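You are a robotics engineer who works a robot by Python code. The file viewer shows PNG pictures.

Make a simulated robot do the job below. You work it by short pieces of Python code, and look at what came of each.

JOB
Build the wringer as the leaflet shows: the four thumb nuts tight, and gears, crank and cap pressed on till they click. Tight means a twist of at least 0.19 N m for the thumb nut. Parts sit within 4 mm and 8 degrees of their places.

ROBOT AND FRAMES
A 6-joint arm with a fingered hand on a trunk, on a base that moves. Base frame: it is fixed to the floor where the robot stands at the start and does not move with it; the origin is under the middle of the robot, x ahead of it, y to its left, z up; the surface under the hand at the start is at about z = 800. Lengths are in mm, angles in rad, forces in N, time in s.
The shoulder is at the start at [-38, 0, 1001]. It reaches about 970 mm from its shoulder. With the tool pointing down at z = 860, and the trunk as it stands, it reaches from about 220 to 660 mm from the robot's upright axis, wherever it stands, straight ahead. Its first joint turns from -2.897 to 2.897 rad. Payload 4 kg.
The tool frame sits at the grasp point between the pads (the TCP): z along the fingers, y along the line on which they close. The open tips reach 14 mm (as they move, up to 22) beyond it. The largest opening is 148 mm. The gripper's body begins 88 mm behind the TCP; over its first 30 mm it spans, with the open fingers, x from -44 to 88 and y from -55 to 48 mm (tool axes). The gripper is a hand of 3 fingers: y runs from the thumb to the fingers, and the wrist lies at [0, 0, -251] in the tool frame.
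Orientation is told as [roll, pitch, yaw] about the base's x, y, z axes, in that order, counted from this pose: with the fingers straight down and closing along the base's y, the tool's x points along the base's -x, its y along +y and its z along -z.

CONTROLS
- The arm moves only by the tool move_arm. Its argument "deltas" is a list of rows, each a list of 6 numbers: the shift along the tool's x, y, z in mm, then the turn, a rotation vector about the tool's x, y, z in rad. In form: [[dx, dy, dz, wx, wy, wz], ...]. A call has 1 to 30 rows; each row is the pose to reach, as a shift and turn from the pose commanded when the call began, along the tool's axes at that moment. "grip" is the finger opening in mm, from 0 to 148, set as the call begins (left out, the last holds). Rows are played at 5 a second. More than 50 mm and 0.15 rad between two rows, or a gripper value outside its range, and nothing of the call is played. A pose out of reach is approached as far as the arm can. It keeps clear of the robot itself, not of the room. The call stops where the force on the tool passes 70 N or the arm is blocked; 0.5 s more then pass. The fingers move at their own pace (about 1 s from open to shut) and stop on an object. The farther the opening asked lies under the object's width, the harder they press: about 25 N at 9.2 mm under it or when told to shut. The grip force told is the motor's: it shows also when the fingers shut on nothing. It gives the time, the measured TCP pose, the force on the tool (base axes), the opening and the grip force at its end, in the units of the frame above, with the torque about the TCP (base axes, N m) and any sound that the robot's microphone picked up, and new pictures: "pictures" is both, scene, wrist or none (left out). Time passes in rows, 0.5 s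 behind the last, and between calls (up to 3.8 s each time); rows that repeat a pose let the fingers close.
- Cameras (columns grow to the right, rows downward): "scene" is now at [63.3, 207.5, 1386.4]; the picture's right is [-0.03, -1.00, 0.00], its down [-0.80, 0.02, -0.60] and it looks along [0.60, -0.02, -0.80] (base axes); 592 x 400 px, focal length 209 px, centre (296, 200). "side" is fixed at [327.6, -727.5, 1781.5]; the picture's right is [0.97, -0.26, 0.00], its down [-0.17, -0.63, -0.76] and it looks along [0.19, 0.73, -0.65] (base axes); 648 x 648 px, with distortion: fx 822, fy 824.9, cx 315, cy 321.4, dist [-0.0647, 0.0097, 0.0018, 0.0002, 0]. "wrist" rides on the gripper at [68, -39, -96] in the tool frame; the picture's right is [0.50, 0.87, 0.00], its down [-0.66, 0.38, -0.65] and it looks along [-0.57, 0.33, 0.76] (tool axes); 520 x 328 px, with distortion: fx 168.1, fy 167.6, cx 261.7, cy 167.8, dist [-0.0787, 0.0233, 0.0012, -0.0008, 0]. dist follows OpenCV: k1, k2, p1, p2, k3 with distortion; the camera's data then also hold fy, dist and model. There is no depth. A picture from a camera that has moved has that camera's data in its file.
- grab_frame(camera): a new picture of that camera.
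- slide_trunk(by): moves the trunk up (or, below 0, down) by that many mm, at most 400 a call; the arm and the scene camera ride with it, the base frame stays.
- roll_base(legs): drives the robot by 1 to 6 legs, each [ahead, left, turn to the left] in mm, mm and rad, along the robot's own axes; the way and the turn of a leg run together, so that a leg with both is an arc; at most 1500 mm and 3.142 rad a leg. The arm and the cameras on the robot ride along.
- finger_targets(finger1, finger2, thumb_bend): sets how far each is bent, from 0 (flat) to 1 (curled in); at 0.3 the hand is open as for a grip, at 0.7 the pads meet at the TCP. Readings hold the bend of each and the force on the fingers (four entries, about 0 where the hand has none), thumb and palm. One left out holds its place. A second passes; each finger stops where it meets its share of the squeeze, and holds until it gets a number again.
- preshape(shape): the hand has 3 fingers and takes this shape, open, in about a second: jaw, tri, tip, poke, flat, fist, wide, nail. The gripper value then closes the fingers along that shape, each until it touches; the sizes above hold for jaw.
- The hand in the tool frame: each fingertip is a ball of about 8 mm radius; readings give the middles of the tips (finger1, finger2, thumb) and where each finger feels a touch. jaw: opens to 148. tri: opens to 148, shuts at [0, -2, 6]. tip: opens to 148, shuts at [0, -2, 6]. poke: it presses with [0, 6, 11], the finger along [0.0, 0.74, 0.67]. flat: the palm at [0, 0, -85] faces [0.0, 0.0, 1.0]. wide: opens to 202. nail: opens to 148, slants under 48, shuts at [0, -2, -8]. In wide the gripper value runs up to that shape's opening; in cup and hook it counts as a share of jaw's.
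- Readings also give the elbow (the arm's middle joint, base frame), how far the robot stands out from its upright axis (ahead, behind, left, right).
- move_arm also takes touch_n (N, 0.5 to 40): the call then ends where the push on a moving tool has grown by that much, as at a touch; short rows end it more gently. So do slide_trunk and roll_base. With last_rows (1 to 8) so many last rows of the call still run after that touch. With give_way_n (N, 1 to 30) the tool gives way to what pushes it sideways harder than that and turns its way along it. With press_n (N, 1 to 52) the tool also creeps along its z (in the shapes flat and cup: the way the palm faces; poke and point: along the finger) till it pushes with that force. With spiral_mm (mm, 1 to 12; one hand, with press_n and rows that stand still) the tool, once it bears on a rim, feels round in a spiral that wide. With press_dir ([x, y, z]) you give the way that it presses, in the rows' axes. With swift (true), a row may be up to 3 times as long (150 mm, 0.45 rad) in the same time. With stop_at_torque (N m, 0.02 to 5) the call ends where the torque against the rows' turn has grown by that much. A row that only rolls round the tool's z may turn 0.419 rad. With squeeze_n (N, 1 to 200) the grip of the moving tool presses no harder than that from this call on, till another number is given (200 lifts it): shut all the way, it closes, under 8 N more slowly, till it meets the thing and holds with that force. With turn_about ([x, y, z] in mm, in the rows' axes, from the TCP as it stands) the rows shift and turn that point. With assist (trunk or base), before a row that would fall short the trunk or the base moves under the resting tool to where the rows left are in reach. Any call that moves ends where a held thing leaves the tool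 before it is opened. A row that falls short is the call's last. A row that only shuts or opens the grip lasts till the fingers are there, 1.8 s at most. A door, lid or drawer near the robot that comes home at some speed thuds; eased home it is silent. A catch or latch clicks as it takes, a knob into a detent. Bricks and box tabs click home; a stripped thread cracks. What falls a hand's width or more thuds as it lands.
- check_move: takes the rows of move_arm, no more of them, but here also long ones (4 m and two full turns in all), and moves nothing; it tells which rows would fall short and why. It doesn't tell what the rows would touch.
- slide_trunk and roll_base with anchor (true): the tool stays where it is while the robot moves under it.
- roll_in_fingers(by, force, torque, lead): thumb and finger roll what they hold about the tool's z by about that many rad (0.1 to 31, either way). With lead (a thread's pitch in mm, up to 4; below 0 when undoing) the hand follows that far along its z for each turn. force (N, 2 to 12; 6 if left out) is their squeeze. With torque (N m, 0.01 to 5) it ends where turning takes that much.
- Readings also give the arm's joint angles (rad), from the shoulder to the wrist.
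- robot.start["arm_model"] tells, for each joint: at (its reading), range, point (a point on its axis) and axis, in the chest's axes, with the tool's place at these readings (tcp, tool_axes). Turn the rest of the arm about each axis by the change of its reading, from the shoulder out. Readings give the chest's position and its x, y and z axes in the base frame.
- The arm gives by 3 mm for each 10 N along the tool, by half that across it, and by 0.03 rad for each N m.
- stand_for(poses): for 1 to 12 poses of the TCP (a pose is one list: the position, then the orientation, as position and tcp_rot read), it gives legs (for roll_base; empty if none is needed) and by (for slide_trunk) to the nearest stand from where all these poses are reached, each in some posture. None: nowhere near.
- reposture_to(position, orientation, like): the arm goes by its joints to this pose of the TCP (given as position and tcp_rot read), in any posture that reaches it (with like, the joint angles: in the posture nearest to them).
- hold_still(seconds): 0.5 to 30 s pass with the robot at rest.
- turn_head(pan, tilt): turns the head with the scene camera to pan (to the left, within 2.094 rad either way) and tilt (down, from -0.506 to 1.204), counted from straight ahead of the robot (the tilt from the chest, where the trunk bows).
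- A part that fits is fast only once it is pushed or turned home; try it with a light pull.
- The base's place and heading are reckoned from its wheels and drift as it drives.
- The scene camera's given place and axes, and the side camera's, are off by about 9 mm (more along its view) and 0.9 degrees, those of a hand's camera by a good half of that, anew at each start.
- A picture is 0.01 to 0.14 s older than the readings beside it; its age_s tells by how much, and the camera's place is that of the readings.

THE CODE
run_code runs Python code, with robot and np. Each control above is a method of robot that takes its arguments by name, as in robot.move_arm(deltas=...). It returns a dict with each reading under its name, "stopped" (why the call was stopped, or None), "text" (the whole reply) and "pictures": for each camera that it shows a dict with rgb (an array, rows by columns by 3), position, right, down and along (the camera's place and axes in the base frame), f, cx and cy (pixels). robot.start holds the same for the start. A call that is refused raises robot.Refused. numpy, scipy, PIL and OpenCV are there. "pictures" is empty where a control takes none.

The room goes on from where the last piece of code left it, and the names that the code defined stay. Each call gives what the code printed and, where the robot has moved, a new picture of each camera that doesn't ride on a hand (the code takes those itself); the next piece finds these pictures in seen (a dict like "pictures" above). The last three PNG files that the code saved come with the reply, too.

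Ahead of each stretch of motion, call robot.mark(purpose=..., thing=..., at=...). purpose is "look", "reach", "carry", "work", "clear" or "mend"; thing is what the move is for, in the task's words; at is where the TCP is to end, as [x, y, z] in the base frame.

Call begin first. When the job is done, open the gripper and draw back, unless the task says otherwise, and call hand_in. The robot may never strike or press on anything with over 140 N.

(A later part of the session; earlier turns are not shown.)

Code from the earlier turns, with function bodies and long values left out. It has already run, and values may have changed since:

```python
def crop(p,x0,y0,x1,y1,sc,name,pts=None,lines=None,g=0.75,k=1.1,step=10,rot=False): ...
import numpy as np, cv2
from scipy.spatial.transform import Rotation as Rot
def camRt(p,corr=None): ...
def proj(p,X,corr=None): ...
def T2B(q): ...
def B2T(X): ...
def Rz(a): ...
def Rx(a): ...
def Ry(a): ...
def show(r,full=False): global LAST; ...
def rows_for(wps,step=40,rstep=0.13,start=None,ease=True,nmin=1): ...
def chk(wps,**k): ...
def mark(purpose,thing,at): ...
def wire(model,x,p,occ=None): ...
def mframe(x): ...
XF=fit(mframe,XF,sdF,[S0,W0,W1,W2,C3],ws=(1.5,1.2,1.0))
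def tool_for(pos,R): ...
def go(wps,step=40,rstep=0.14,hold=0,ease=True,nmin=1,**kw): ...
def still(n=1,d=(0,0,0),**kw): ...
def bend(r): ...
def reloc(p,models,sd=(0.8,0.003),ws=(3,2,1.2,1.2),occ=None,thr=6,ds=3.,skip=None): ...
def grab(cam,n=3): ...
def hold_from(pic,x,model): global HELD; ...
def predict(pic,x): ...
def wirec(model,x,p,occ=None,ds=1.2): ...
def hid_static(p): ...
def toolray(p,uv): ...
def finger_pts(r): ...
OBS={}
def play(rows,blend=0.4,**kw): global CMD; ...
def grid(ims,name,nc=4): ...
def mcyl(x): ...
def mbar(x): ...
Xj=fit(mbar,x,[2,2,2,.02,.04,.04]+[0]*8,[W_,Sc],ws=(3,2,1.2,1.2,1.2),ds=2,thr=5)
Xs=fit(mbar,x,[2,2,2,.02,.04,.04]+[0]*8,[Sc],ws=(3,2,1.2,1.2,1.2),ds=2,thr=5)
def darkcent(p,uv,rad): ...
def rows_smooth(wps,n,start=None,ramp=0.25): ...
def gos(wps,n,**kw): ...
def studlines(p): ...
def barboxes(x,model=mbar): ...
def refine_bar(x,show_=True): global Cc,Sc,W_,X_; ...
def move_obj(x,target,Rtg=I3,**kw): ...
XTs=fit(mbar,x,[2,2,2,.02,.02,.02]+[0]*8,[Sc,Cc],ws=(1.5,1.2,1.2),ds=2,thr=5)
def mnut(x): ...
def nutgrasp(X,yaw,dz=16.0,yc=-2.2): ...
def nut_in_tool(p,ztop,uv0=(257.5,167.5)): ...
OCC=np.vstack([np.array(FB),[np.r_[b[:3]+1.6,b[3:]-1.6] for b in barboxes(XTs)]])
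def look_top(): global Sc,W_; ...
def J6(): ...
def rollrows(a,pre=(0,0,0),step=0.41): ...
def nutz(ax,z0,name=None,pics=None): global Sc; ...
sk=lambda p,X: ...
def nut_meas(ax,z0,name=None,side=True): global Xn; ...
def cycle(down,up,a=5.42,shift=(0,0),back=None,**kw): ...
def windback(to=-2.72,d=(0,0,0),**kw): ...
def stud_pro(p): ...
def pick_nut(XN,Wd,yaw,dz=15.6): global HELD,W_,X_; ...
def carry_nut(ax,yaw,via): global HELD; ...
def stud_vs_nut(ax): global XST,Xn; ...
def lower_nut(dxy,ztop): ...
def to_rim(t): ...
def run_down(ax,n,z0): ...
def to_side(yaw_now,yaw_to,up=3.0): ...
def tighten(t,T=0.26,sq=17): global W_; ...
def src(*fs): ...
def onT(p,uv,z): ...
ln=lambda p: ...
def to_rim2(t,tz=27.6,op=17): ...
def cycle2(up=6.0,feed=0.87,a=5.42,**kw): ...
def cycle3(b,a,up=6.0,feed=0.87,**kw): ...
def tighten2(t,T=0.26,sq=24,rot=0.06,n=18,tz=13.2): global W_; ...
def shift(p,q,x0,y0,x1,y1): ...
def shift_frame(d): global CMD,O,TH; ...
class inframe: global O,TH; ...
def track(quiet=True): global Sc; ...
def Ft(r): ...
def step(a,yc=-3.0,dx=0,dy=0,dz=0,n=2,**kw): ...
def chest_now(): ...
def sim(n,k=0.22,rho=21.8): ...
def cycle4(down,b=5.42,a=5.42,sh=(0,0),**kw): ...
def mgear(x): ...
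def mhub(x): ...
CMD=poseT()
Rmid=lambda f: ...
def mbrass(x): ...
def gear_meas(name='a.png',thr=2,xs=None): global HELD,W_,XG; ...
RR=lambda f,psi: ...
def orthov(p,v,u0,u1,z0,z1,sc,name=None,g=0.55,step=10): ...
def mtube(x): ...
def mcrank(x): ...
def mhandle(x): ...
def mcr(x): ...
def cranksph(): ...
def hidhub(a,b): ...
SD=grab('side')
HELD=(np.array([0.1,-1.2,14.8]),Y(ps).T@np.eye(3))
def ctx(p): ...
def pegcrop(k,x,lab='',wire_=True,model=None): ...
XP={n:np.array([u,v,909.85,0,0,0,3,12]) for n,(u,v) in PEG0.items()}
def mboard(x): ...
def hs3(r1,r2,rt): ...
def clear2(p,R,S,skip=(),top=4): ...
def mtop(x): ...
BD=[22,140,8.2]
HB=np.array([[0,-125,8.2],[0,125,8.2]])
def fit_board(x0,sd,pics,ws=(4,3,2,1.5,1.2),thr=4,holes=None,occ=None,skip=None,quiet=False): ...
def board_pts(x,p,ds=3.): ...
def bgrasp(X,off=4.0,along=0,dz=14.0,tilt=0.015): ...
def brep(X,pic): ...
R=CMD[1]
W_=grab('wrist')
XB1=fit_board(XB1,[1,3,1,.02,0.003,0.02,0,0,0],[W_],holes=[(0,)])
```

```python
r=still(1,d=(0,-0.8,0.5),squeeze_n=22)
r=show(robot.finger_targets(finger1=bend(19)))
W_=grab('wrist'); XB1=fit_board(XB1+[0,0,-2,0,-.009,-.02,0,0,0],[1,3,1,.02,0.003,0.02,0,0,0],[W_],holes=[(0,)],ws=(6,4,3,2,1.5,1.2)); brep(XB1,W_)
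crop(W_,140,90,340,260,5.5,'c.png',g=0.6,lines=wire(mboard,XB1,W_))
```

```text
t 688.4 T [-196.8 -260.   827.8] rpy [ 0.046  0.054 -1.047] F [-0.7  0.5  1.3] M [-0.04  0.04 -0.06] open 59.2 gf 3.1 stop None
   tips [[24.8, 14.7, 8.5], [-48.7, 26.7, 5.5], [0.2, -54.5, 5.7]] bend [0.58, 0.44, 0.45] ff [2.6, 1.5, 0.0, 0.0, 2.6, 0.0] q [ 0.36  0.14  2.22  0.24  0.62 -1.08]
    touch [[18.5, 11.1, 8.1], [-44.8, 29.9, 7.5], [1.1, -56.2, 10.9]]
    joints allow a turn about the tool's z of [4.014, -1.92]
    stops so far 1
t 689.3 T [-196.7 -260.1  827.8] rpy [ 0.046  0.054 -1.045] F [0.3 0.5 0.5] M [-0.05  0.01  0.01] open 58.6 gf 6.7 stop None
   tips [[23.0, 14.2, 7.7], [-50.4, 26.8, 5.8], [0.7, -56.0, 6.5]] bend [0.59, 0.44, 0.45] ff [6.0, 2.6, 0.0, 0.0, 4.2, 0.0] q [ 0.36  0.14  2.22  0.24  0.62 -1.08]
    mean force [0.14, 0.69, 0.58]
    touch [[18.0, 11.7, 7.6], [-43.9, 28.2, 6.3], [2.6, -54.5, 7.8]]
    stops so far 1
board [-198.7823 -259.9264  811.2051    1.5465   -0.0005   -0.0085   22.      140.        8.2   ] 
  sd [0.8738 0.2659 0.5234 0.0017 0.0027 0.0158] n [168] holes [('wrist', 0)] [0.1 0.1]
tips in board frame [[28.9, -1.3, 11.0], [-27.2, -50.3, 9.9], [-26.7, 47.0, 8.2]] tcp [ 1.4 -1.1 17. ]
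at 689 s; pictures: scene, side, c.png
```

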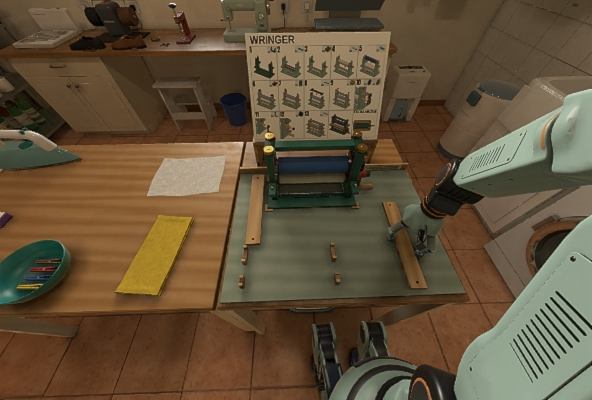

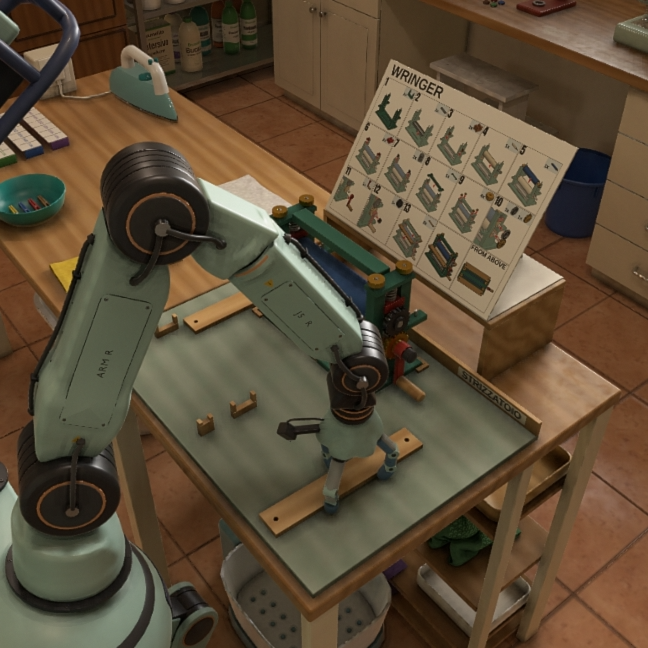

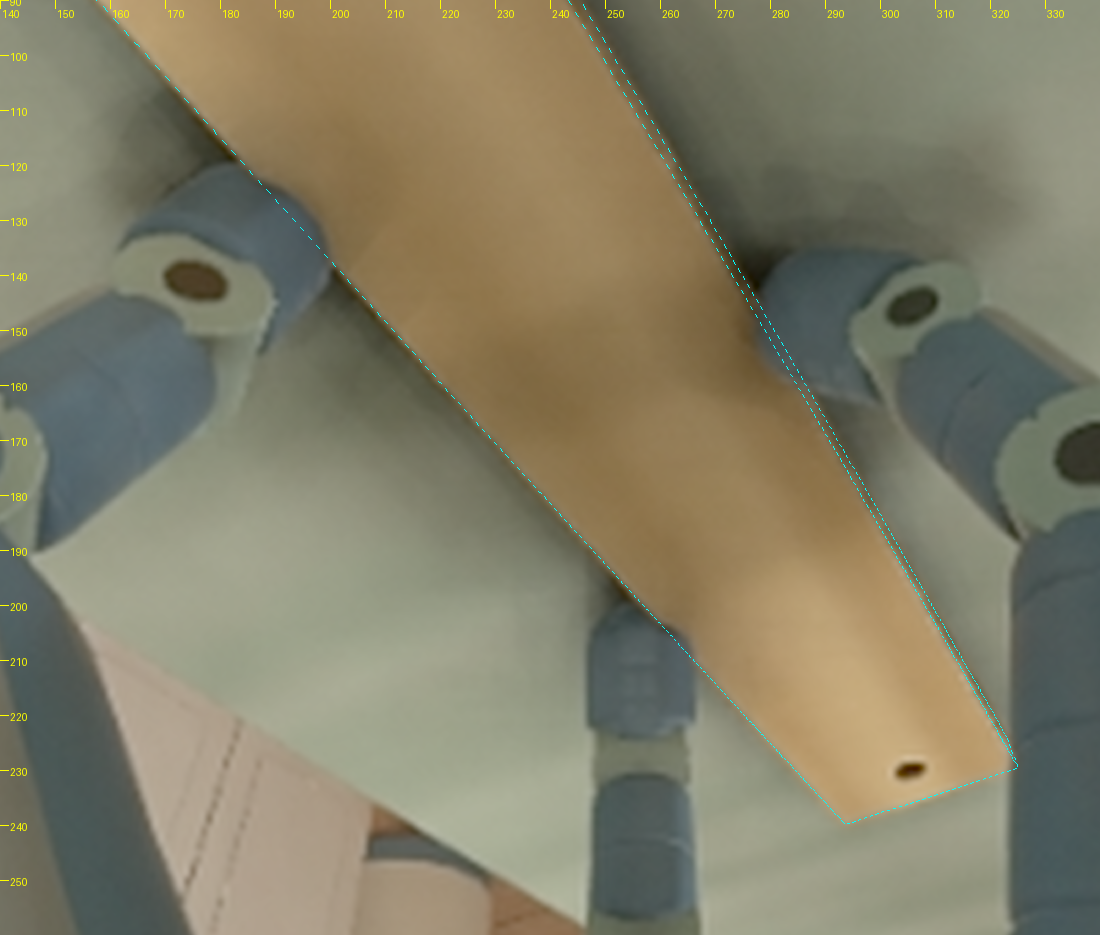

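```python
hold_from(W_,XB1,mboard); H0=HELD
mark('carry','board',[65,0,936])
R=CMD[1]
r=play([np.r_[R.T@np.array([0,0,d]),0,0,0] for d in (3,8,15,23,28)])
W_=grab('wrist'); Sc=grab('side'); Sc['adj']=SD['adj'].copy()
Xp=predict(W_,XB1); print('pred',Xp[:6].round(3))
XB3=fit_board(Xp,[1.5,2,2,.02,0.03,0.05,0,0,0],[W_],holes=[(0,)],ws=(6,4,3,2,1.5,1.2)); brep(XB3,W_)
crop(W_,100,0,380,260,4,'c.png',g=0.6,lines=wire(mboard,Xp,W_))
crop(Sc,245,400,435,540,5.5,'a.png',g=0.6,lines=wire(mboard,Xp,Sc))
```

```text
t 690.6 T [-197.1 -259.8  855.7] rpy [ 0.047  0.055 -1.044] F [ 0.5 -0.2 -1.3] M [ 0.01 -0.03 -0.01] open 58.4 gf 6.3 stop None
   tips [[23.0, 14.2, 7.7], [-50.4, 26.8, 5.8], [0.7, -56.0, 6.5]] bend [0.59, 0.44, 0.45] ff [6.0, 3.0, 0.0, 0.1, 3.1, 0.1] q [ 0.37  0.08  2.2   0.22  0.7  -1.06]
    touch [[18.1, 10.9, 8.7], [-44.6, 28.9, 6.5], [4.6, -53.1, 5.9]]
    joints allow a turn about the tool's z of [4.014, -1.92]
    stops so far 1
pred [-198.806 -259.248  838.778    1.547   -0.001   -0.008]
board [-198.6975 -258.3898  840.2815    1.5379    0.0123    0.0013   22.      140.        8.2   ] 
  sd [1.3795 0.4036 0.8016 0.0024 0.0058 0.0254] n [169] holes [('wrist', 0)] [0.2 0.2]
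tips in board frame [[27.9, -0.8, 9.8], [-27.7, -50.3, 8.8], [-28.1, 46.9, 5.8]] tcp [ 0.4 -0.8 15.5]
at 691 s; pictures: scene, side, c.png, a.png
```

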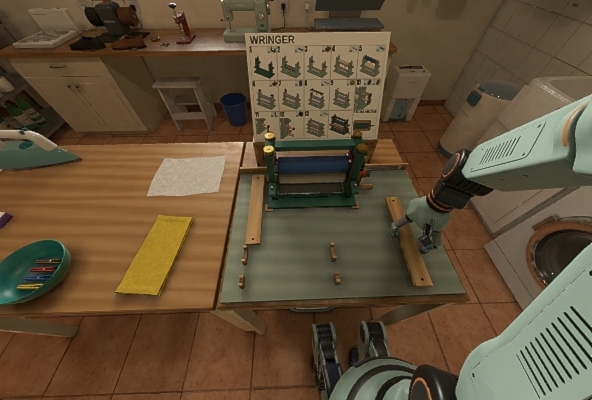

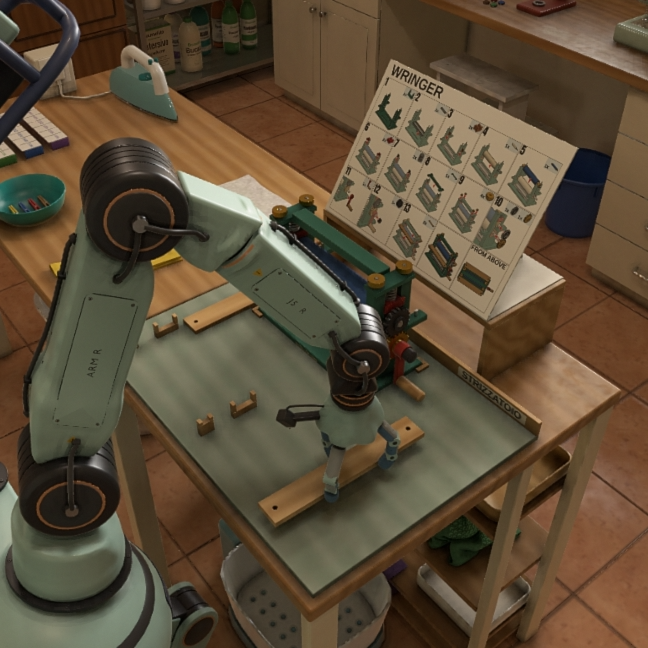

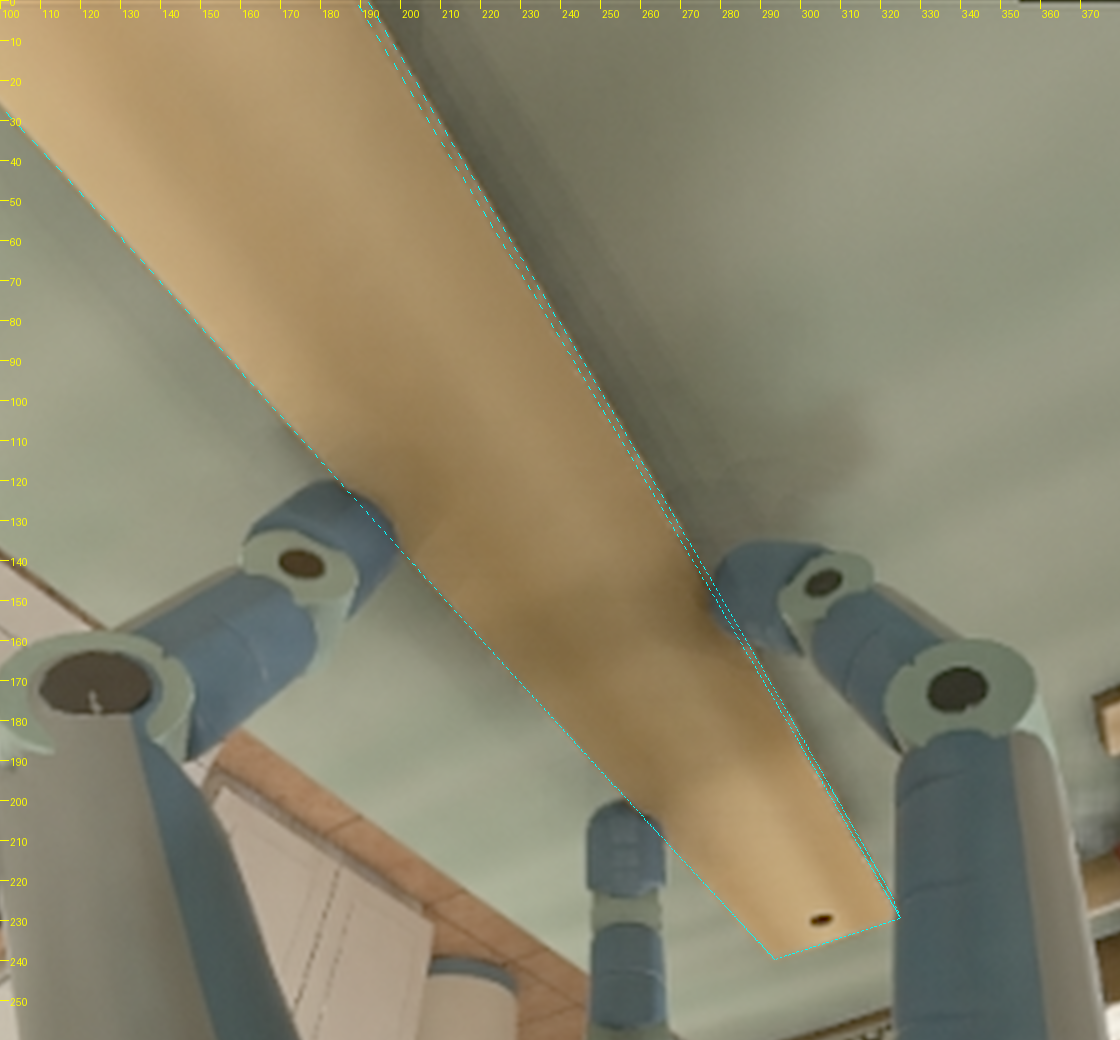

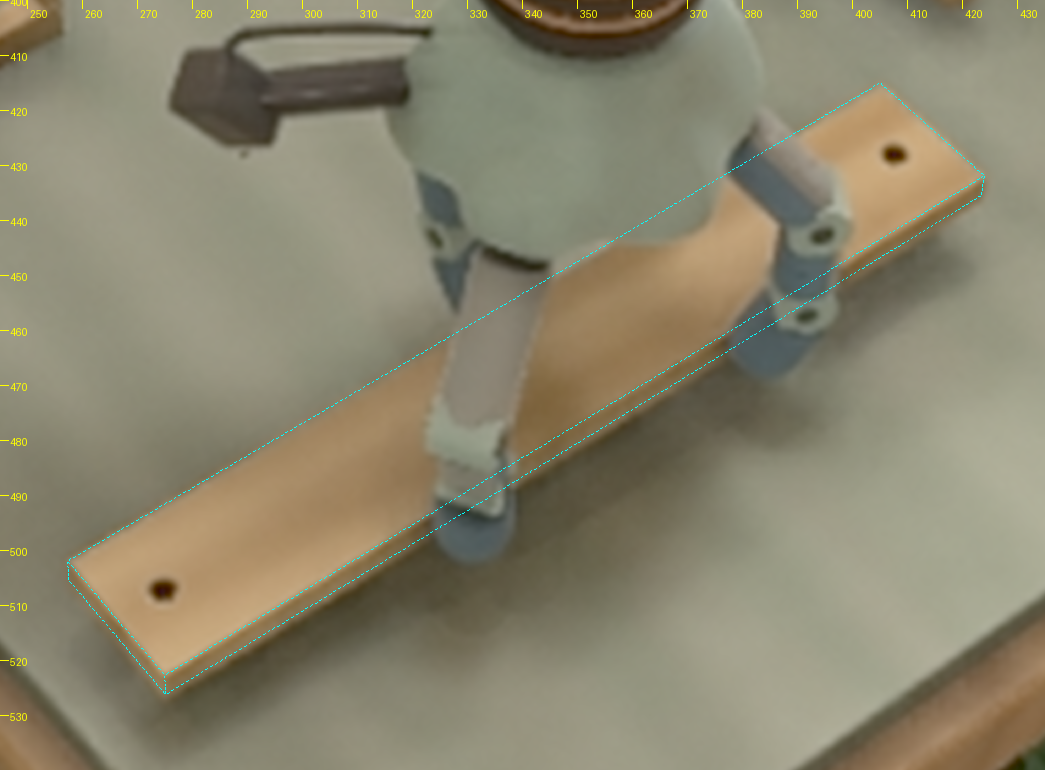

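```python
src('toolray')
def jpt(pic,uv,ang,side,off=9.3):
    o,d=toolray(pic,uv); e=np.array([np.cos(ang),np.sin(ang),0]); n=np.array([-e[1],e[0],0])*side
    s=(off-o@n)/(d@n); X=o+s*d; return np.round([X@e,X[2]],1)
for off in (8.5,9.5,10.5):
    print(off,'f1 knuckle',jpt(W_,(339.3,172.2),np.pi/6,-1,off),'dj',jpt(W_,(305.7,145.3),np.pi/6,-1,off),'thumb kn',jpt(W_,(124,171.5),-np.pi/2,1,off),'dj',jpt(W_,(175.3,140.8),-np.pi/2,1,off))
print(np.round(finger_pts(27),1).tolist(),np.round(finger_pts(56),1).tolist())
print(HELD)
```

```text
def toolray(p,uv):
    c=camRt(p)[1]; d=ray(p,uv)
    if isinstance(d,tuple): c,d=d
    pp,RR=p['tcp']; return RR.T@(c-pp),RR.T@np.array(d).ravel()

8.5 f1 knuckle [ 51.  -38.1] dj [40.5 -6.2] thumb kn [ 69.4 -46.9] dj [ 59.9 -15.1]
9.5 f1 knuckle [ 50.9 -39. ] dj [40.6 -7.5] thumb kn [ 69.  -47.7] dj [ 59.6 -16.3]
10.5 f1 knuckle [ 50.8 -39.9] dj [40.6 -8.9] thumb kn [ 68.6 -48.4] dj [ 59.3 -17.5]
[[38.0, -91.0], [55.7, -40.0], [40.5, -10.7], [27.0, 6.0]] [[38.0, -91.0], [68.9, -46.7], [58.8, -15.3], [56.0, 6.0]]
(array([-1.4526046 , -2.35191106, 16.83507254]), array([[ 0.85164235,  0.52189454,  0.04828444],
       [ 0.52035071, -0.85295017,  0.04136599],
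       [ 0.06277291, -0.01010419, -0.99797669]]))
at 691 s; pictures: none, as the robot has not moved
```

```python
def hs4(P1,r2,rt):
    S=[]
    for ang,P in((np.pi/6,P1),(5*np.pi/6,finger_pts(r2)),(-np.pi/2,finger_pts(rt))):
        P=[np.array(q,float) for q in P]; e=np.array([np.cos(ang),np.sin(ang)])
        for (a,b,ra,rb) in((P[0],P[1],10.5,10.5),(P[1],P[2],10.5,9.3),(P[2],P[3],9.3,9)):
            for t in np.linspace(0,1,9): q=a+(b-a)*t; S.append([*(e*q[0]),q[1],ra+(rb-ra)*t])
    for z in(-93,-105,-118):
        for a in np.arange(36)*np.pi/18: S.append([40*np.cos(a),40*np.sin(a),z,8])
    S.append([69,-39,-102,19])
    for z in range(-150,-300,-20): S.append([0,0,z,45])
    return np.array(S)
def boardsph():
    S=np.array([[x,y,4.1,4.1] for x in(-18,0,18) for y in np.linspace(-136,136,35)],float); S[:,:3]=S[:,:3]@HELD[1].T+HELD[0]; return S
SB=hs4([[38,-91],[51,-39],[40.6,-7.5],[27,7.7]],57,56)
for b in(0.02,0.04,0.06,0.08,0.1):
    for zb in(912,916,920):
        p,R=tool_for([65,0,zb],Ry(b)); print(b,zb,p.round(1),[(c[0],c[1]) for c in clear2(p,R,SB,top=4)])
```

```text
0.02 912 [ 66.7  -1.1 928.9] [(-0.0, 'top0'), (1.5, 'blue'), (2.0, 'shelf'), (2.8, 'leaflet')]
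0.02 916 [ 66.7  -1.1 932.9] [(-0.0, 'top0'), (2.4, 'blue'), (3.1, 'shelf'), (4.0, 'leaflet')]
0.02 920 [ 66.7  -1.1 936.9] [(0.1, 'top0'), (3.4, 'blue'), (4.3, 'shelf'), (5.1, 'leaflet')]
0.04 912 [ 67.1  -1.1 928.9] [(0.9, 'shelf'), (1.6, 'leaflet'), (2.2, 'top0'), (2.4, 'blue')]
0.04 916 [ 67.1  -1.1 932.9] [(2.2, 'shelf'), (2.2, 'top0'), (2.8, 'leaflet'), (3.3, 'blue')]
0.04 920 [ 67.1  -1.1 936.9] [(2.4, 'top0'), (3.5, 'shelf'), (4.1, 'leaflet'), (4.2, 'blue')]
0.06 912 [ 67.4  -1.1 928.9] [(-0.1, 'shelf'), (0.5, 'leaflet'), (3.4, 'blue'), (4.4, 'top0')]
0.06 916 [ 67.4  -1.1 932.9] [(1.3, 'shelf'), (1.7, 'leaflet'), (4.2, 'blue'), (4.4, 'top0')]
0.06 920 [ 67.4  -1.1 936.9] [(2.7, 'shelf'), (3.0, 'leaflet'), (4.7, 'top0'), (5.0, 'blue')]
0.08 912 [ 67.8  -1.1 928.8] [(-1.1, 'shelf'), (-0.7, 'leaflet'), (4.4, 'blue'), (6.6, 'top0')]
0.08 916 [ 67.8  -1.1 932.8] [(0.4, 'shelf'), (0.6, 'leaflet'), (5.1, 'blue'), (6.6, 'top0')]
0.08 920 [ 67.8  -1.1 936.8] [(1.9, 'shelf'), (2.0, 'leaflet'), (5.9, 'blue'), (7.0, 'top0')]
0.1 912 [ 68.1  -1.1 928.7] [(-2.0, 'shelf'), (-1.9, 'leaflet'), (5.3, 'blue'), (8.8, 'top0')]
0.1 916 [ 68.1  -1.1 932.7] [(-0.4, 'leaflet'), (-0.4, 'shelf'), (6.0, 'blue'), (8.8, 'top0')]
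0.1 920 [ 68.1  -1.1 936.7] [(1.0, 'leaflet'), (1.0, 'shelf'), (6.6, 'blue'), (9.4, 'top0')]
at 691 s; pictures: none, as the robot has not moved
```

```python
def bp(u,v,z,th,b=0,a=0): return tool_for([u,v,z],Rz(th)@Rx(a)@Ry(b))
def pathclear2(wps,S,skip=(),start=None,**k):
    st=start or CMD; rows=rows_for(wps,start=st,**k); out=[]; prev=np.zeros(6)
    for r in rows:
        for f in(.5,1):
            rr=prev+(r-prev)*f; p=st[0]+st[1]@rr[:3]; R=st[1]@Rot.from_rotvec(rr[3:]).as_matrix(); c=clear2(p,R,S,skip,1)[0]; out.append((c[0],c[1],p.round().tolist()))
        prev=r
    return len(rows),sorted(out)[:5]
OBS.pop('boardR',None)
wpD=[bp(-197,-252,885,1.48),bp(-185,-205,980,1.0),bp(-130,-105,1053,0.42),bp(-30,-22,1060,0.06,-0.04),bp(52,0,1056,0,-0.06),bp(77,0,1020,0,-0.01),bp(74,0,975,0,0.03),bp(67,0,936,0,0.04)]
print(pathclear2(wpD,SB,step=34,rstep=.11))
print(pathclear2(wpD,boardsph(),step=34,rstep=.11))
chk(wpD,step=34,rstep=.11,start=CMD)
```

```text
(23, [(8.3, 'blue', [69.0, -1.0, 953.0]), (9.4, 'top0', [72.0, -1.0, 964.0]), (9.8, 'top0', [70.0, -1.0, 959.0]), (11.0, 'top0', [74.0, -1.0, 977.0]), (14.0, 'top0', [76.0, -1.0, 989.0])])
(23, [(5.9, 'frame11', [69.0, -1.0, 953.0]), (7.2, 'frame11', [70.0, -1.0, 959.0]), (8.5, 'frame11', [72.0, -1.0, 964.0]), (9.5, 'nutFL', [72.0, -1.0, 1055.0]), (9.6, 'nutFL', [75.0, -1.0, 1039.0])])
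23 every row is in reach
fingertips at the last pose, as now bent (base frame): [[739.0, 381.0, 945.0], [706.0, 314.0, 946.0], [669.0, 403.0, 945.0]]
at 691 s; pictures: scene, side
```

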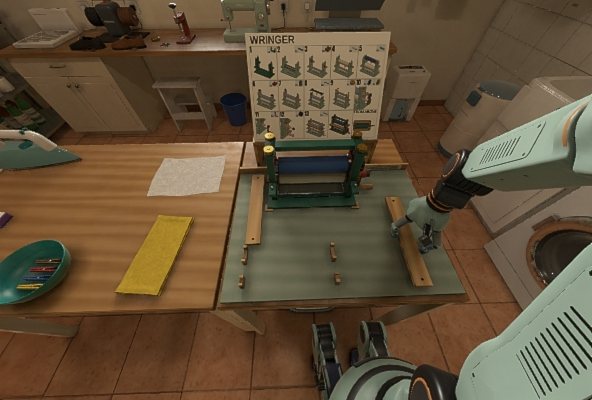

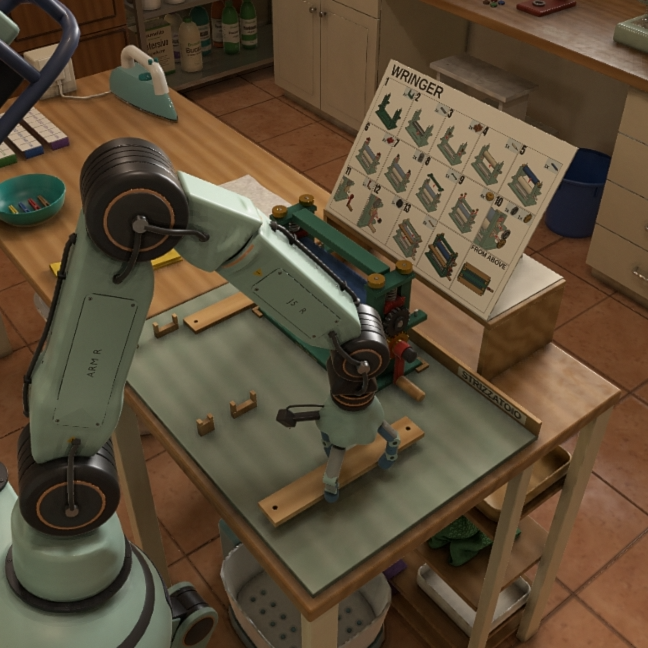

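```python
wpD=[bp(-197,-252,885,1.48),bp(-185,-205,980,1.0),bp(-130,-105,1055,0.42),bp(-30,-22,1063,0.06,-0.04),bp(60,0,1060,0,-0.08),bp(85,0,1025,0,-0.03),bp(80,0,985,0,0.02),bp(73,0,955,0,0.04)]
print(pathclear2(wpD,SB,step=30,rstep=.11))
print(pathclear2(wpD,boardsph(),step=30,rstep=.11))
rows=rows_for(wpD,step=30,rstep=.11,start=CMD); t=robot.check_move(deltas=rows.round(4).tolist())['text']; print(len(rows),t)
if 'every row' in t:
    mark('carry','board',wpD[-1][0])
    r=go(wpD,step=30,rstep=.11,hold=1)
    W_=grab('wrist'); Sc=grab('side'); Cc=grab('scene'); Sc['adj']=SD['adj'].copy()
    Xp=predict(W_,XB1); print('pred',Xp[:6].round(3))
    crop(W_,0,0,520,328,2,'c.png',g=0.6,lines=wire(mboard,Xp,W_))
    crop(Sc,290,180,450,360,6,'a.png',g=0.6,lines=wire(mboard,Xp,Sc))
```

```text
(24, [(12.8, 'top0', [75.0, -1.0, 972.0]), (13.9, 'top0', [76.0, -1.0, 977.0]), (15.1, 'top0', [78.0, -1.0, 982.0]), (18.7, 'top0', [80.0, -1.0, 993.0]), (23.2, 'top0', [82.0, -1.0, 1004.0])])
(24, [(11.9, 'frame11', [75.0, -1.0, 972.0]), (13.3, 'frame11', [76.0, -1.0, 977.0]), (14.6, 'frame11', [78.0, -1.0, 982.0]), (16.6, 'nutFL', [81.0, -1.0, 1049.0]), (16.9, 'frame11', [80.0, -1.0, 993.0])])
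24 every row is in reach
fingertips at the last pose, as now bent (base frame): [[744.0, 383.0, 964.0], [712.0, 317.0, 965.0], [674.0, 405.0, 964.0]]
t 695.9 T [ 73.7  -2.5 970.6] rpy [ 0.021  0.01  -2.594] F [-0.1  0.5 -0.5] M [0. 0. 0.] open 58.7 gf 5.8 stop None
   tips [[22.6, 12.6, 8.0], [-50.4, 26.8, 5.8], [0.7, -56.0, 6.5]] bend [0.59, 0.44, 0.45] ff [5.8, 2.7, 0.0, 0.1, 3.0, 0.0] q [-0.26  0.62  0.89 -0.07  1.42  1.29]
    touch [[18.1, 10.7, 7.6], [-44.2, 28.7, 6.2], [4.7, -52.4, 5.9]]
    joints allow a turn about the tool's z of [1.571, -4.189]
    stops so far 1
pred [ 73.133  -1.47  953.912  -0.003  -0.004   0.042]
at 696 s; pictures: scene, side, c.png, a.png
```

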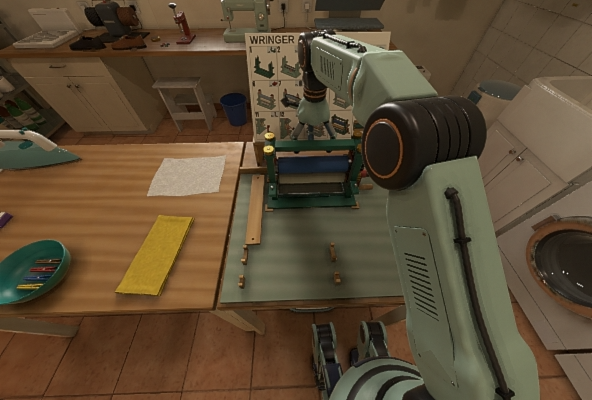

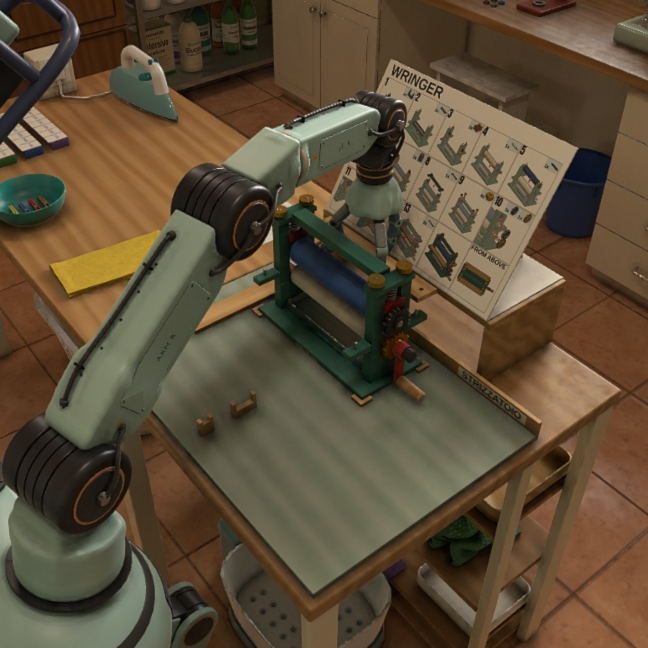

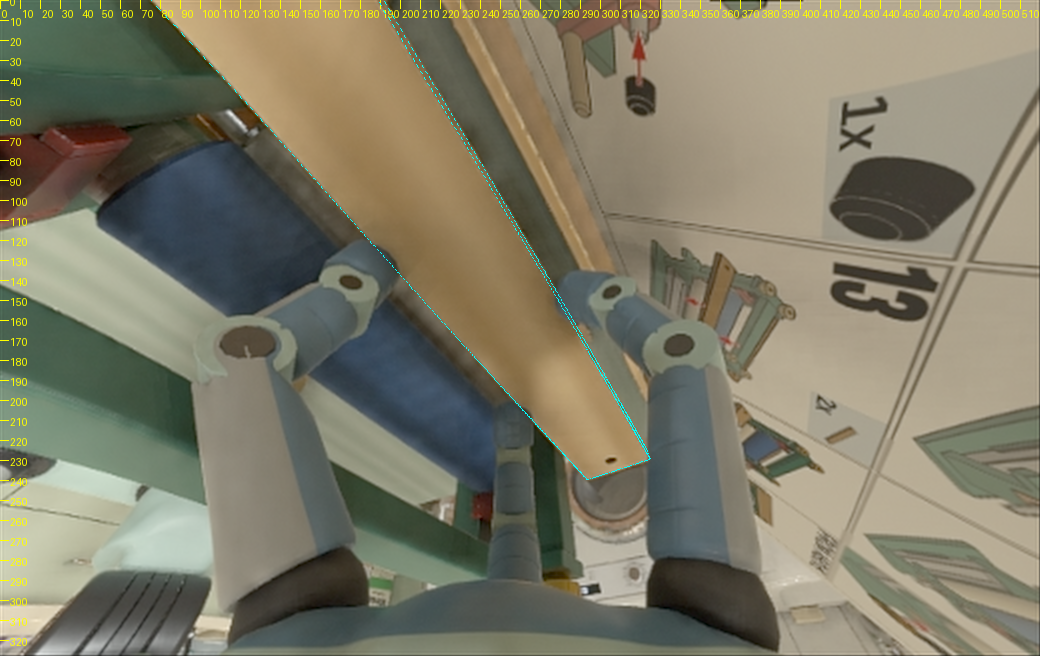

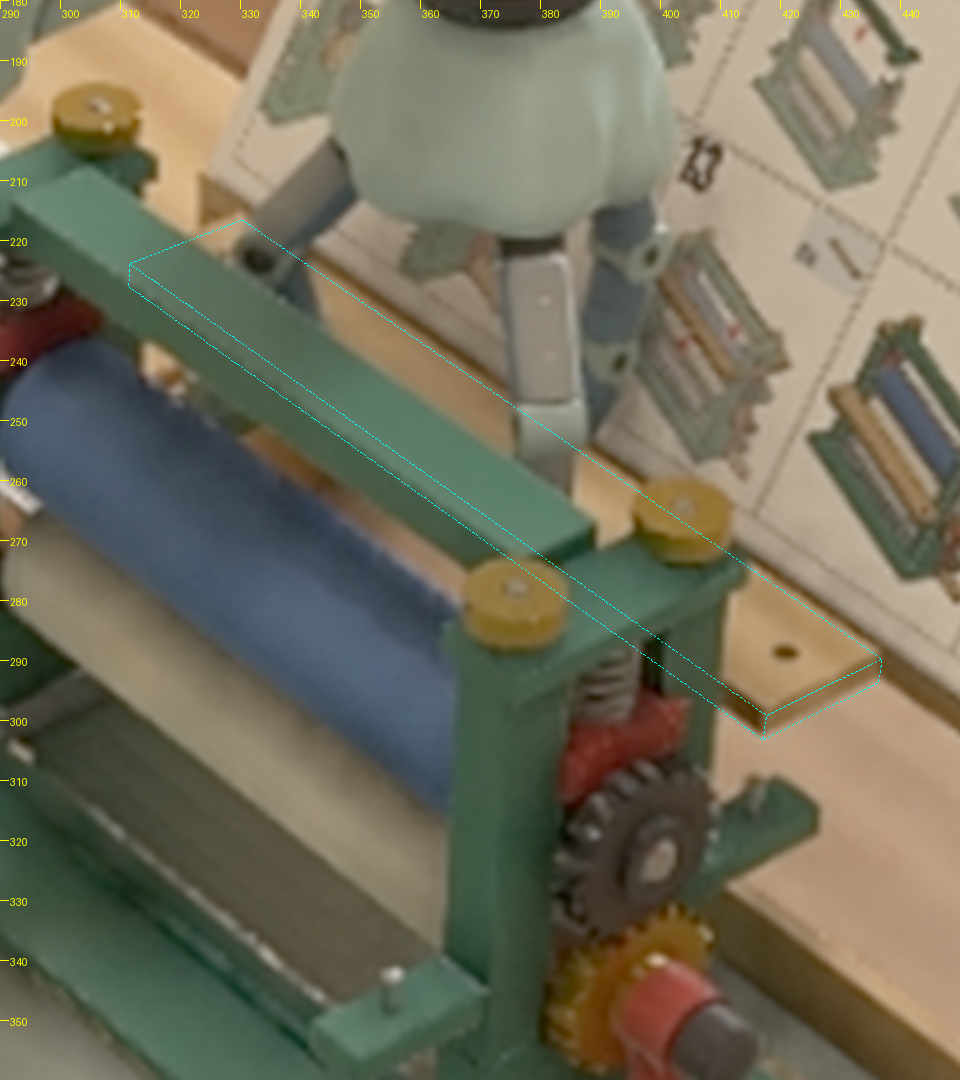

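```python
def bbox_(x):
    _,R,t=mboard(x); C=np.array([[a*22,b*140,c] for a in(-1,1) for b in(-1,1) for c in(0,8.2)])@R.T+t; return np.array([C.min(0),C.max(0)])
print(np.array(OCC).shape)
def meas_board(x,hw=(0,),hs=(0,),use_scene=False,show_=True):
    global W_,Sc,Cc,Xw,Xs,Xj
    W_=grab('wrist'); Sc=grab('side'); Cc=grab('scene'); Xp=predict(W_,x); print('by arm',Xp[:6].round(3))
    occ=np.vstack([np.array(OCC),bbox_(Xp).reshape(np.array(OCC)[:1].shape)])
    reloc(W_,[mframe(XF),mbar(XTs)],sd=(2,0.004),ws=(4,3,2,1.2,1.2),skip=hid_static(W_),occ=occ)
    reloc(Sc,[mframe(XF),mbar(XTs)],sd=(2,0.004),ws=(2,1.5,1.2),skip=hid_static(Sc),occ=occ)
    reloc(Cc,[mframe(XF),mbar(XTs)],sd=(2,0.004),ws=(3,2,1.5,1.2),skip=hid_static(Cc),occ=occ)
    Xw=predict(W_,x); print('by wrist reloc',Xw[:6].round(3))
    Xj=fit_board(Xw,[2,2,1.5,.01,.006,.015,0,0,0],[W_,Sc]+([Cc] if use_scene else []),holes=[hw,hs,()],ws=(2,1.5,1.2,1.2))
    for X,n in((Xw,'wrist'),(Xj,'joint')):
        _,R,t=mboard(X); print(n,'hole bottoms',((HB*[1,1,0])@R.T+t).round(1).tolist())
    return Xj
Xj=meas_board(XB1)
crop(W_,0,0,380,328,2.8,'c.png',g=0.5,lines=wire(mboard,Xj,W_)+wire(mframe,XF,W_)+wire(mbar,XTs,W_))
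crop(Sc,380,250,445,330,12,'a.png',g=0.6,lines=wire(mboard,Xj,Sc)+wire(mframe,XF,Sc)+wirec(mcyl,XP['FR'],Sc))
crop(Cc,255,120,375,190,9,'b.png',g=0.6,lines=wire(mboard,Xj,Cc))
```

```text
(16, 6)
by arm [ 73.133  -1.47  953.912  -0.003  -0.004   0.042]
reloc n 202 rms 0.32 dTCP [ 0.01  0.4  -0.38] drot [0.004  0.0027 0.0031]
reloc n 1299 rms 0.31 dTCP [-0.22 -1.54  2.16] drot [-0.0033 -0.0003 -0.0013]
reloc n 1290 rms 0.27 dTCP [0.32 1.2  1.45] drot [-0.001  -0.0002  0.0025]
by wrist reloc [ 73.097  -1.007 953.538   0.      0.      0.045]
board [ 73.7023   0.8286 954.7403   0.0006  -0.0002   0.008   22.     140.       8.2   ] 
  sd [0.1758 0.4257 0.3025 0.0018 0.0024 0.0123] n [158, 131] holes [('wrist', 0), ('side', 0)] [ 0.6  0.9 -2.2  1.7]
wrist hole bottoms [[73.1, -126.0, 953.5], [73.1, 124.0, 953.6]]
joint hole bottoms [[73.8, -124.2, 954.8], [73.6, 125.8, 954.7]]
at 696 s; pictures: c.png, a.png, b.png
```

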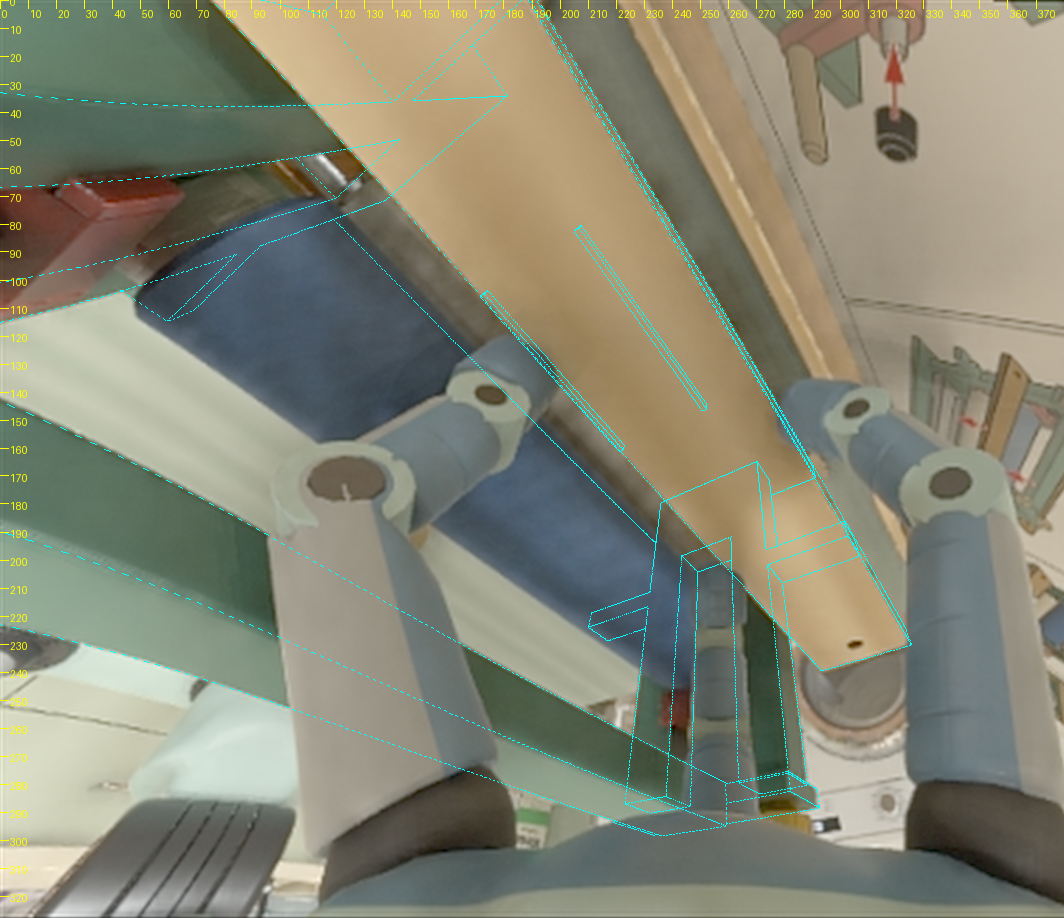

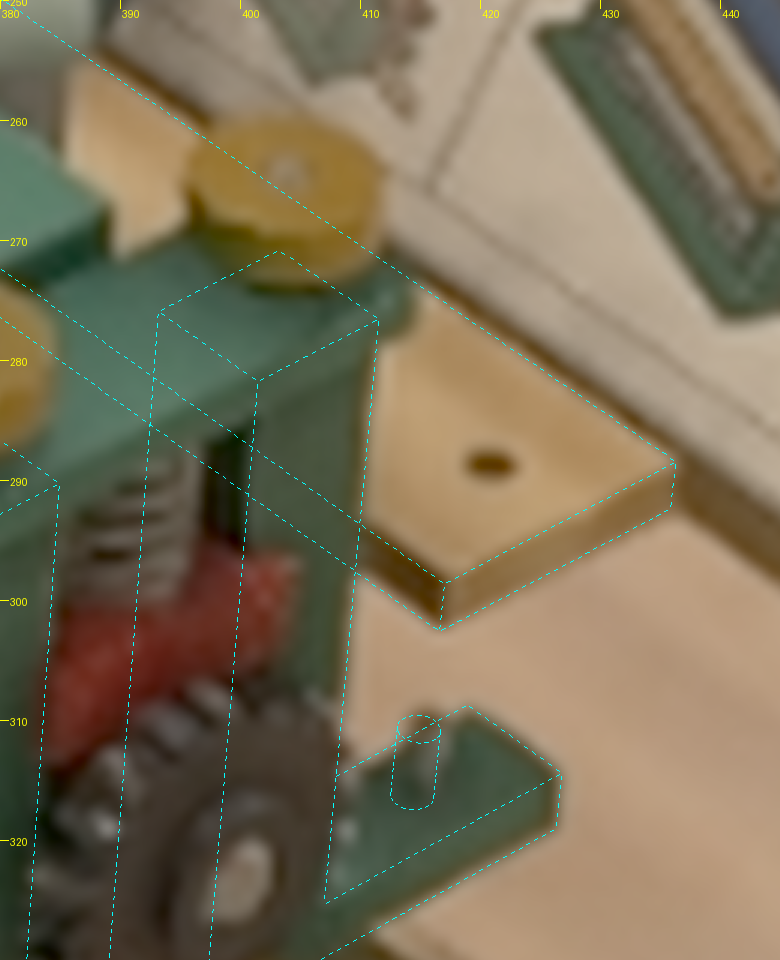

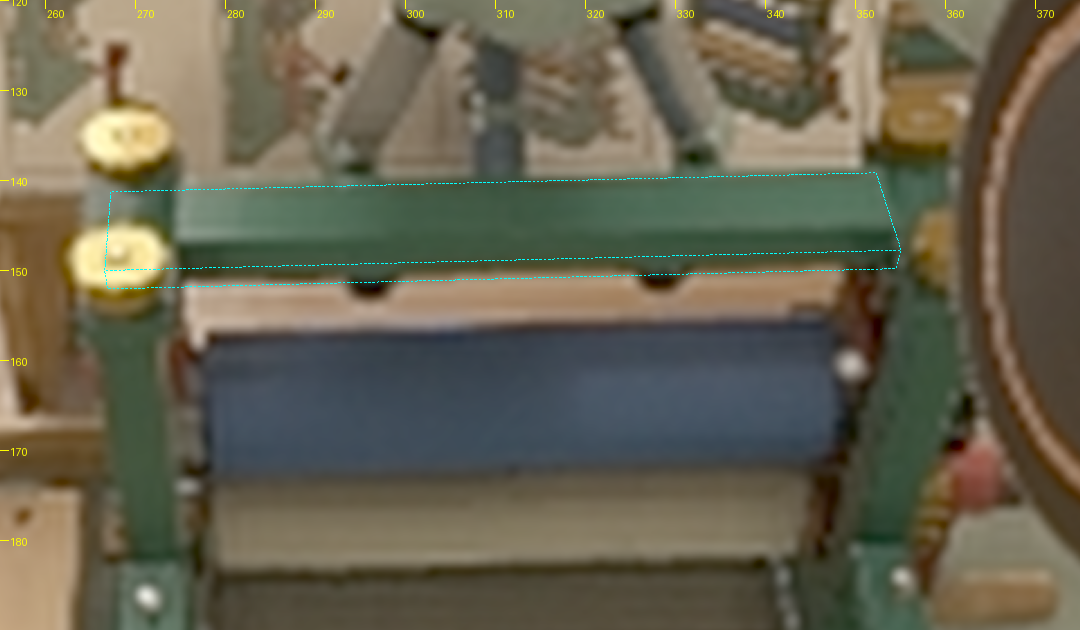

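```python
def brightcent(p,uv,r):
    q=dict(p); q['rgb']=255-p['rgb']; return darkcent(q,uv,r)
for nm,p in(('now',Sc),('SD',SD)):
    q=dict(p); q['adj']=Sc['adj']
    for n in('FR','NR'):
        uv=proj(q,T2B(np.array([[*XP[n][:2],922.6]])))[0]; c=brightcent(q,uv,2.6); print(nm,n,uv.round(2),None if c is None else c.round(2),None if c is None else onT(q,c,922.6).round(2))
uv=proj(Sc,T2B((HB[0]@mboard(Xj)[1].T+Xj[:3])[None]))[0]; c=darkcent(Sc,uv,4); print(uv,c)
for z in(952.5,953.5,954.5): print(z,onT(Sc,c,z+8.2).round(2))
Xs=fit_board(Xw,[3,3,0,0,0,0,0,0,0],[Sc],ws=(2,1.5,1.2,1.2))
print(B2T(camRt(Sc)[1]))
a=crop(Sc,405,278,440,325,20,None,g=0.6,lines=wire(mboard,Xs,Sc)+wirec(mcyl,XP['FR'],Sc,ds=.3),step=5)
q=dict(SD); q['adj']=Sc['adj']; b=crop(q,405,278,440,325,20,None,g=0.6,lines=wirec(mcyl,XP['FR'],q,ds=.3)+wire(mframe,XF,q),step=5)
grid([a,b],'a.png',2)
```

```text
now FR [414.94 310.43] None None
now NR [355.76 342.6 ] [355.67 342.36] [ -64.75 -124.47  922.6 ]
SD FR [414.94 310.43] [416.18 309.61] [  68.13 -124.72  922.6 ]
SD NR [355.76 342.6 ] [355.69 342.42] [ -64.82 -124.62  922.6 ]
[420.39603816 289.08690163] [420.82966875 288.74417828]
952.5 [  77.21 -121.96  960.7 ]
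953.5 [  76.26 -122.84  961.7 ]
954.5 [  75.3  -123.72  962.7 ]
board [ 75.8579   1.6386 953.5377   0.0003   0.0004   0.0446  22.     140.       8.2   ] 
  sd [0.5473 0.5235 0.     0.     0.     0.    ] n [130] holes [] []
[-722.23632764 -854.08105278 1796.89814354]
at 696 s; pictures: a.png
```

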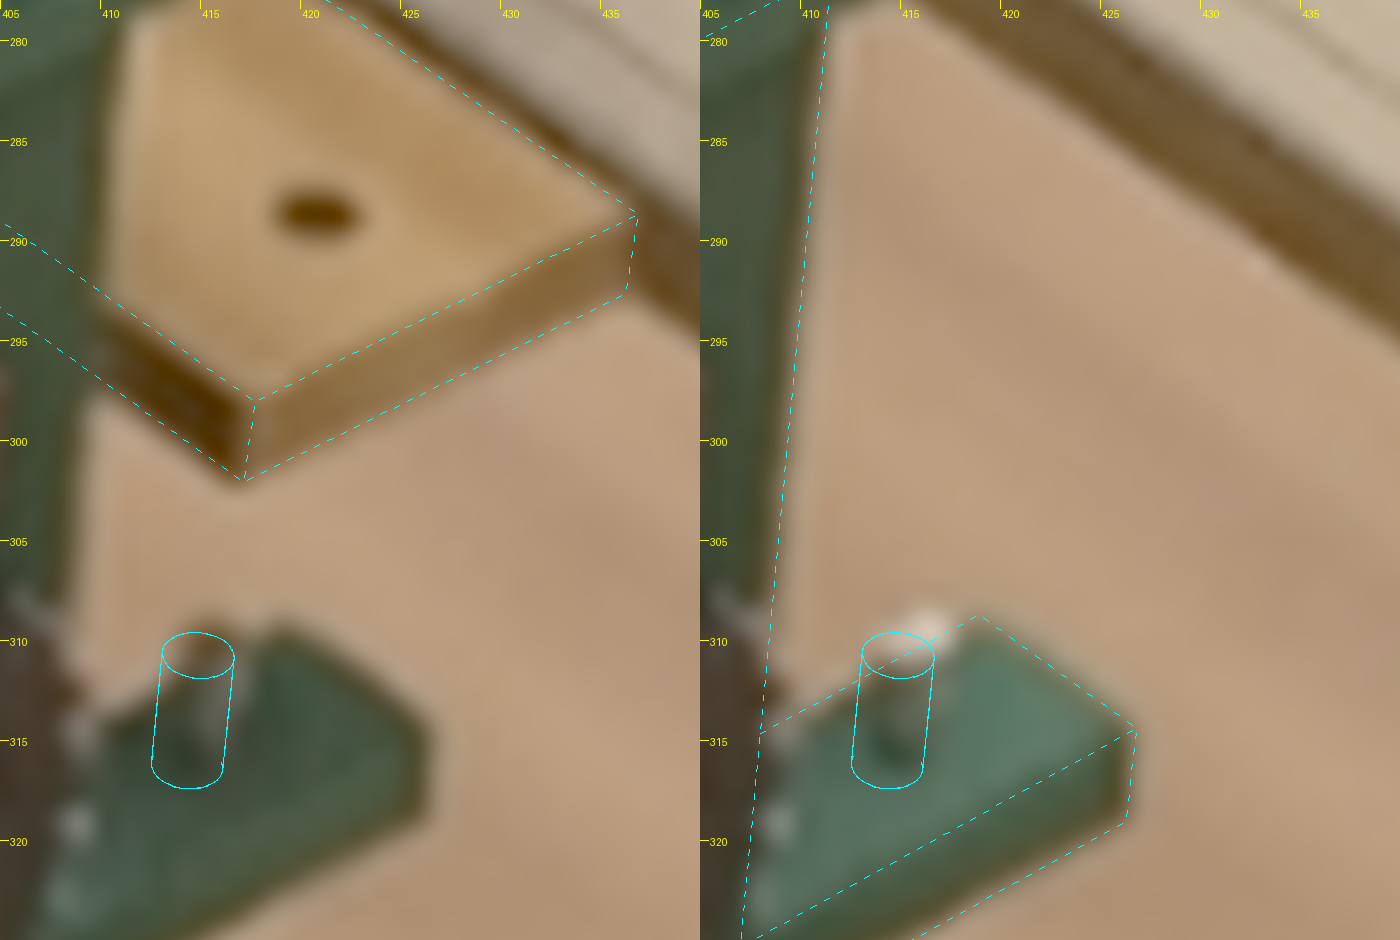

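```python
Xe=np.array([73.4,-0.7,954.3,0.0003,0.0,0.04,*BD])
wp=[move_obj(Xe,[69,0,943],Ry(0.04)),move_obj(Xe,[65.2,0,927.5],Ry(0.04))]
r=go(wp,step=7,ease=False,hold=1,touch_n=2.5)
Xj=meas_board(XB1)
uv=proj(Sc,T2B((HB[0]@mboard(Xj)[1].T+Xj[:3])[None]))[0]; c=darkcent(Sc,uv,4); print(uv,c)
for z in(927,928.5,930): print(z,onT(Sc,c,z+8.2).round(2))
crop(W_,0,0,380,328,2.8,'c.png',g=0.5,lines=wire(mboard,Xj,W_)+wire(mbar,XTs,W_))
crop(Sc,400,285,440,325,20,'a.png',g=0.6,lines=wire(mboard,Xj,Sc)+wirec(mcyl,XP['FR'],Sc,ds=.3),step=5)
crop(Cc,255,120,375,190,9,'b.png',g=0.6,lines=wire(mboard,Xj,Cc))
```

```text
t 697.5 T [ 66.7  -1.9 944.8] rpy [ 0.021  0.01  -2.594] F [-0.2 -0.3 -0.8] M [ 0.01  0.01 -0.02] open 58.7 gf 5.4 stop None
   tips [[22.6, 12.6, 8.0], [-50.4, 26.8, 5.8], [0.7, -56.0, 6.5]] bend [0.59, 0.44, 0.45] ff [5.8, 2.7, 0.0, 0.0, 2.9, 0.1] q [-0.26  0.6   1.   -0.07  1.33  1.3 ]
    touch [[18.1, 11.4, 8.2], [-45.4, 28.9, 5.7], [4.8, -52.8, 6.5]]
    joints allow a turn about the tool's z of [1.571, -4.189]
    stops so far 1
by arm [ 65.613  -0.188 927.449  -0.002  -0.002   0.04 ]
reloc n 192 rms 0.36 dTCP [ 0.43 -0.25  0.95] drot [ 0.0018 -0.0101  0.0013]
reloc n 1286 rms 0.31 dTCP [-0.11 -1.5   2.  ] drot [-0.0029 -0.0007 -0.0014]
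reloc n 1300 rms 0.27 dTCP [0.78 1.28 0.66] drot [-0.0017 -0.0006  0.0033]
by wrist reloc [ 66.215  -0.407 928.378  -0.001  -0.      0.03 ]
board [ 66.1594   0.7495 928.214    0.0009  -0.006    0.0286  22.     140.       8.2   ] 
  sd [0.2451 0.3276 0.4705 0.002  0.0036 0.0123] n [159, 77] holes [('wrist', 0), ('side', 0)] [0.3 0.  0.1 0.8]
wrist hole bottoms [[66.1, -125.4, 928.4], [66.3, 124.6, 928.3]]
joint hole bottoms [[66.3, -124.2, 929.0], [66.0, 125.7, 927.5]]
[415.96379442 303.02116642] [415.94990855 302.85983043]
927 [  68.59 -122.2   935.2 ]
928.5 [  67.21 -123.48  936.7 ]
930 [  65.83 -124.76  938.2 ]
at 697 s; pictures: scene, side, c.png, a.png, b.png
```

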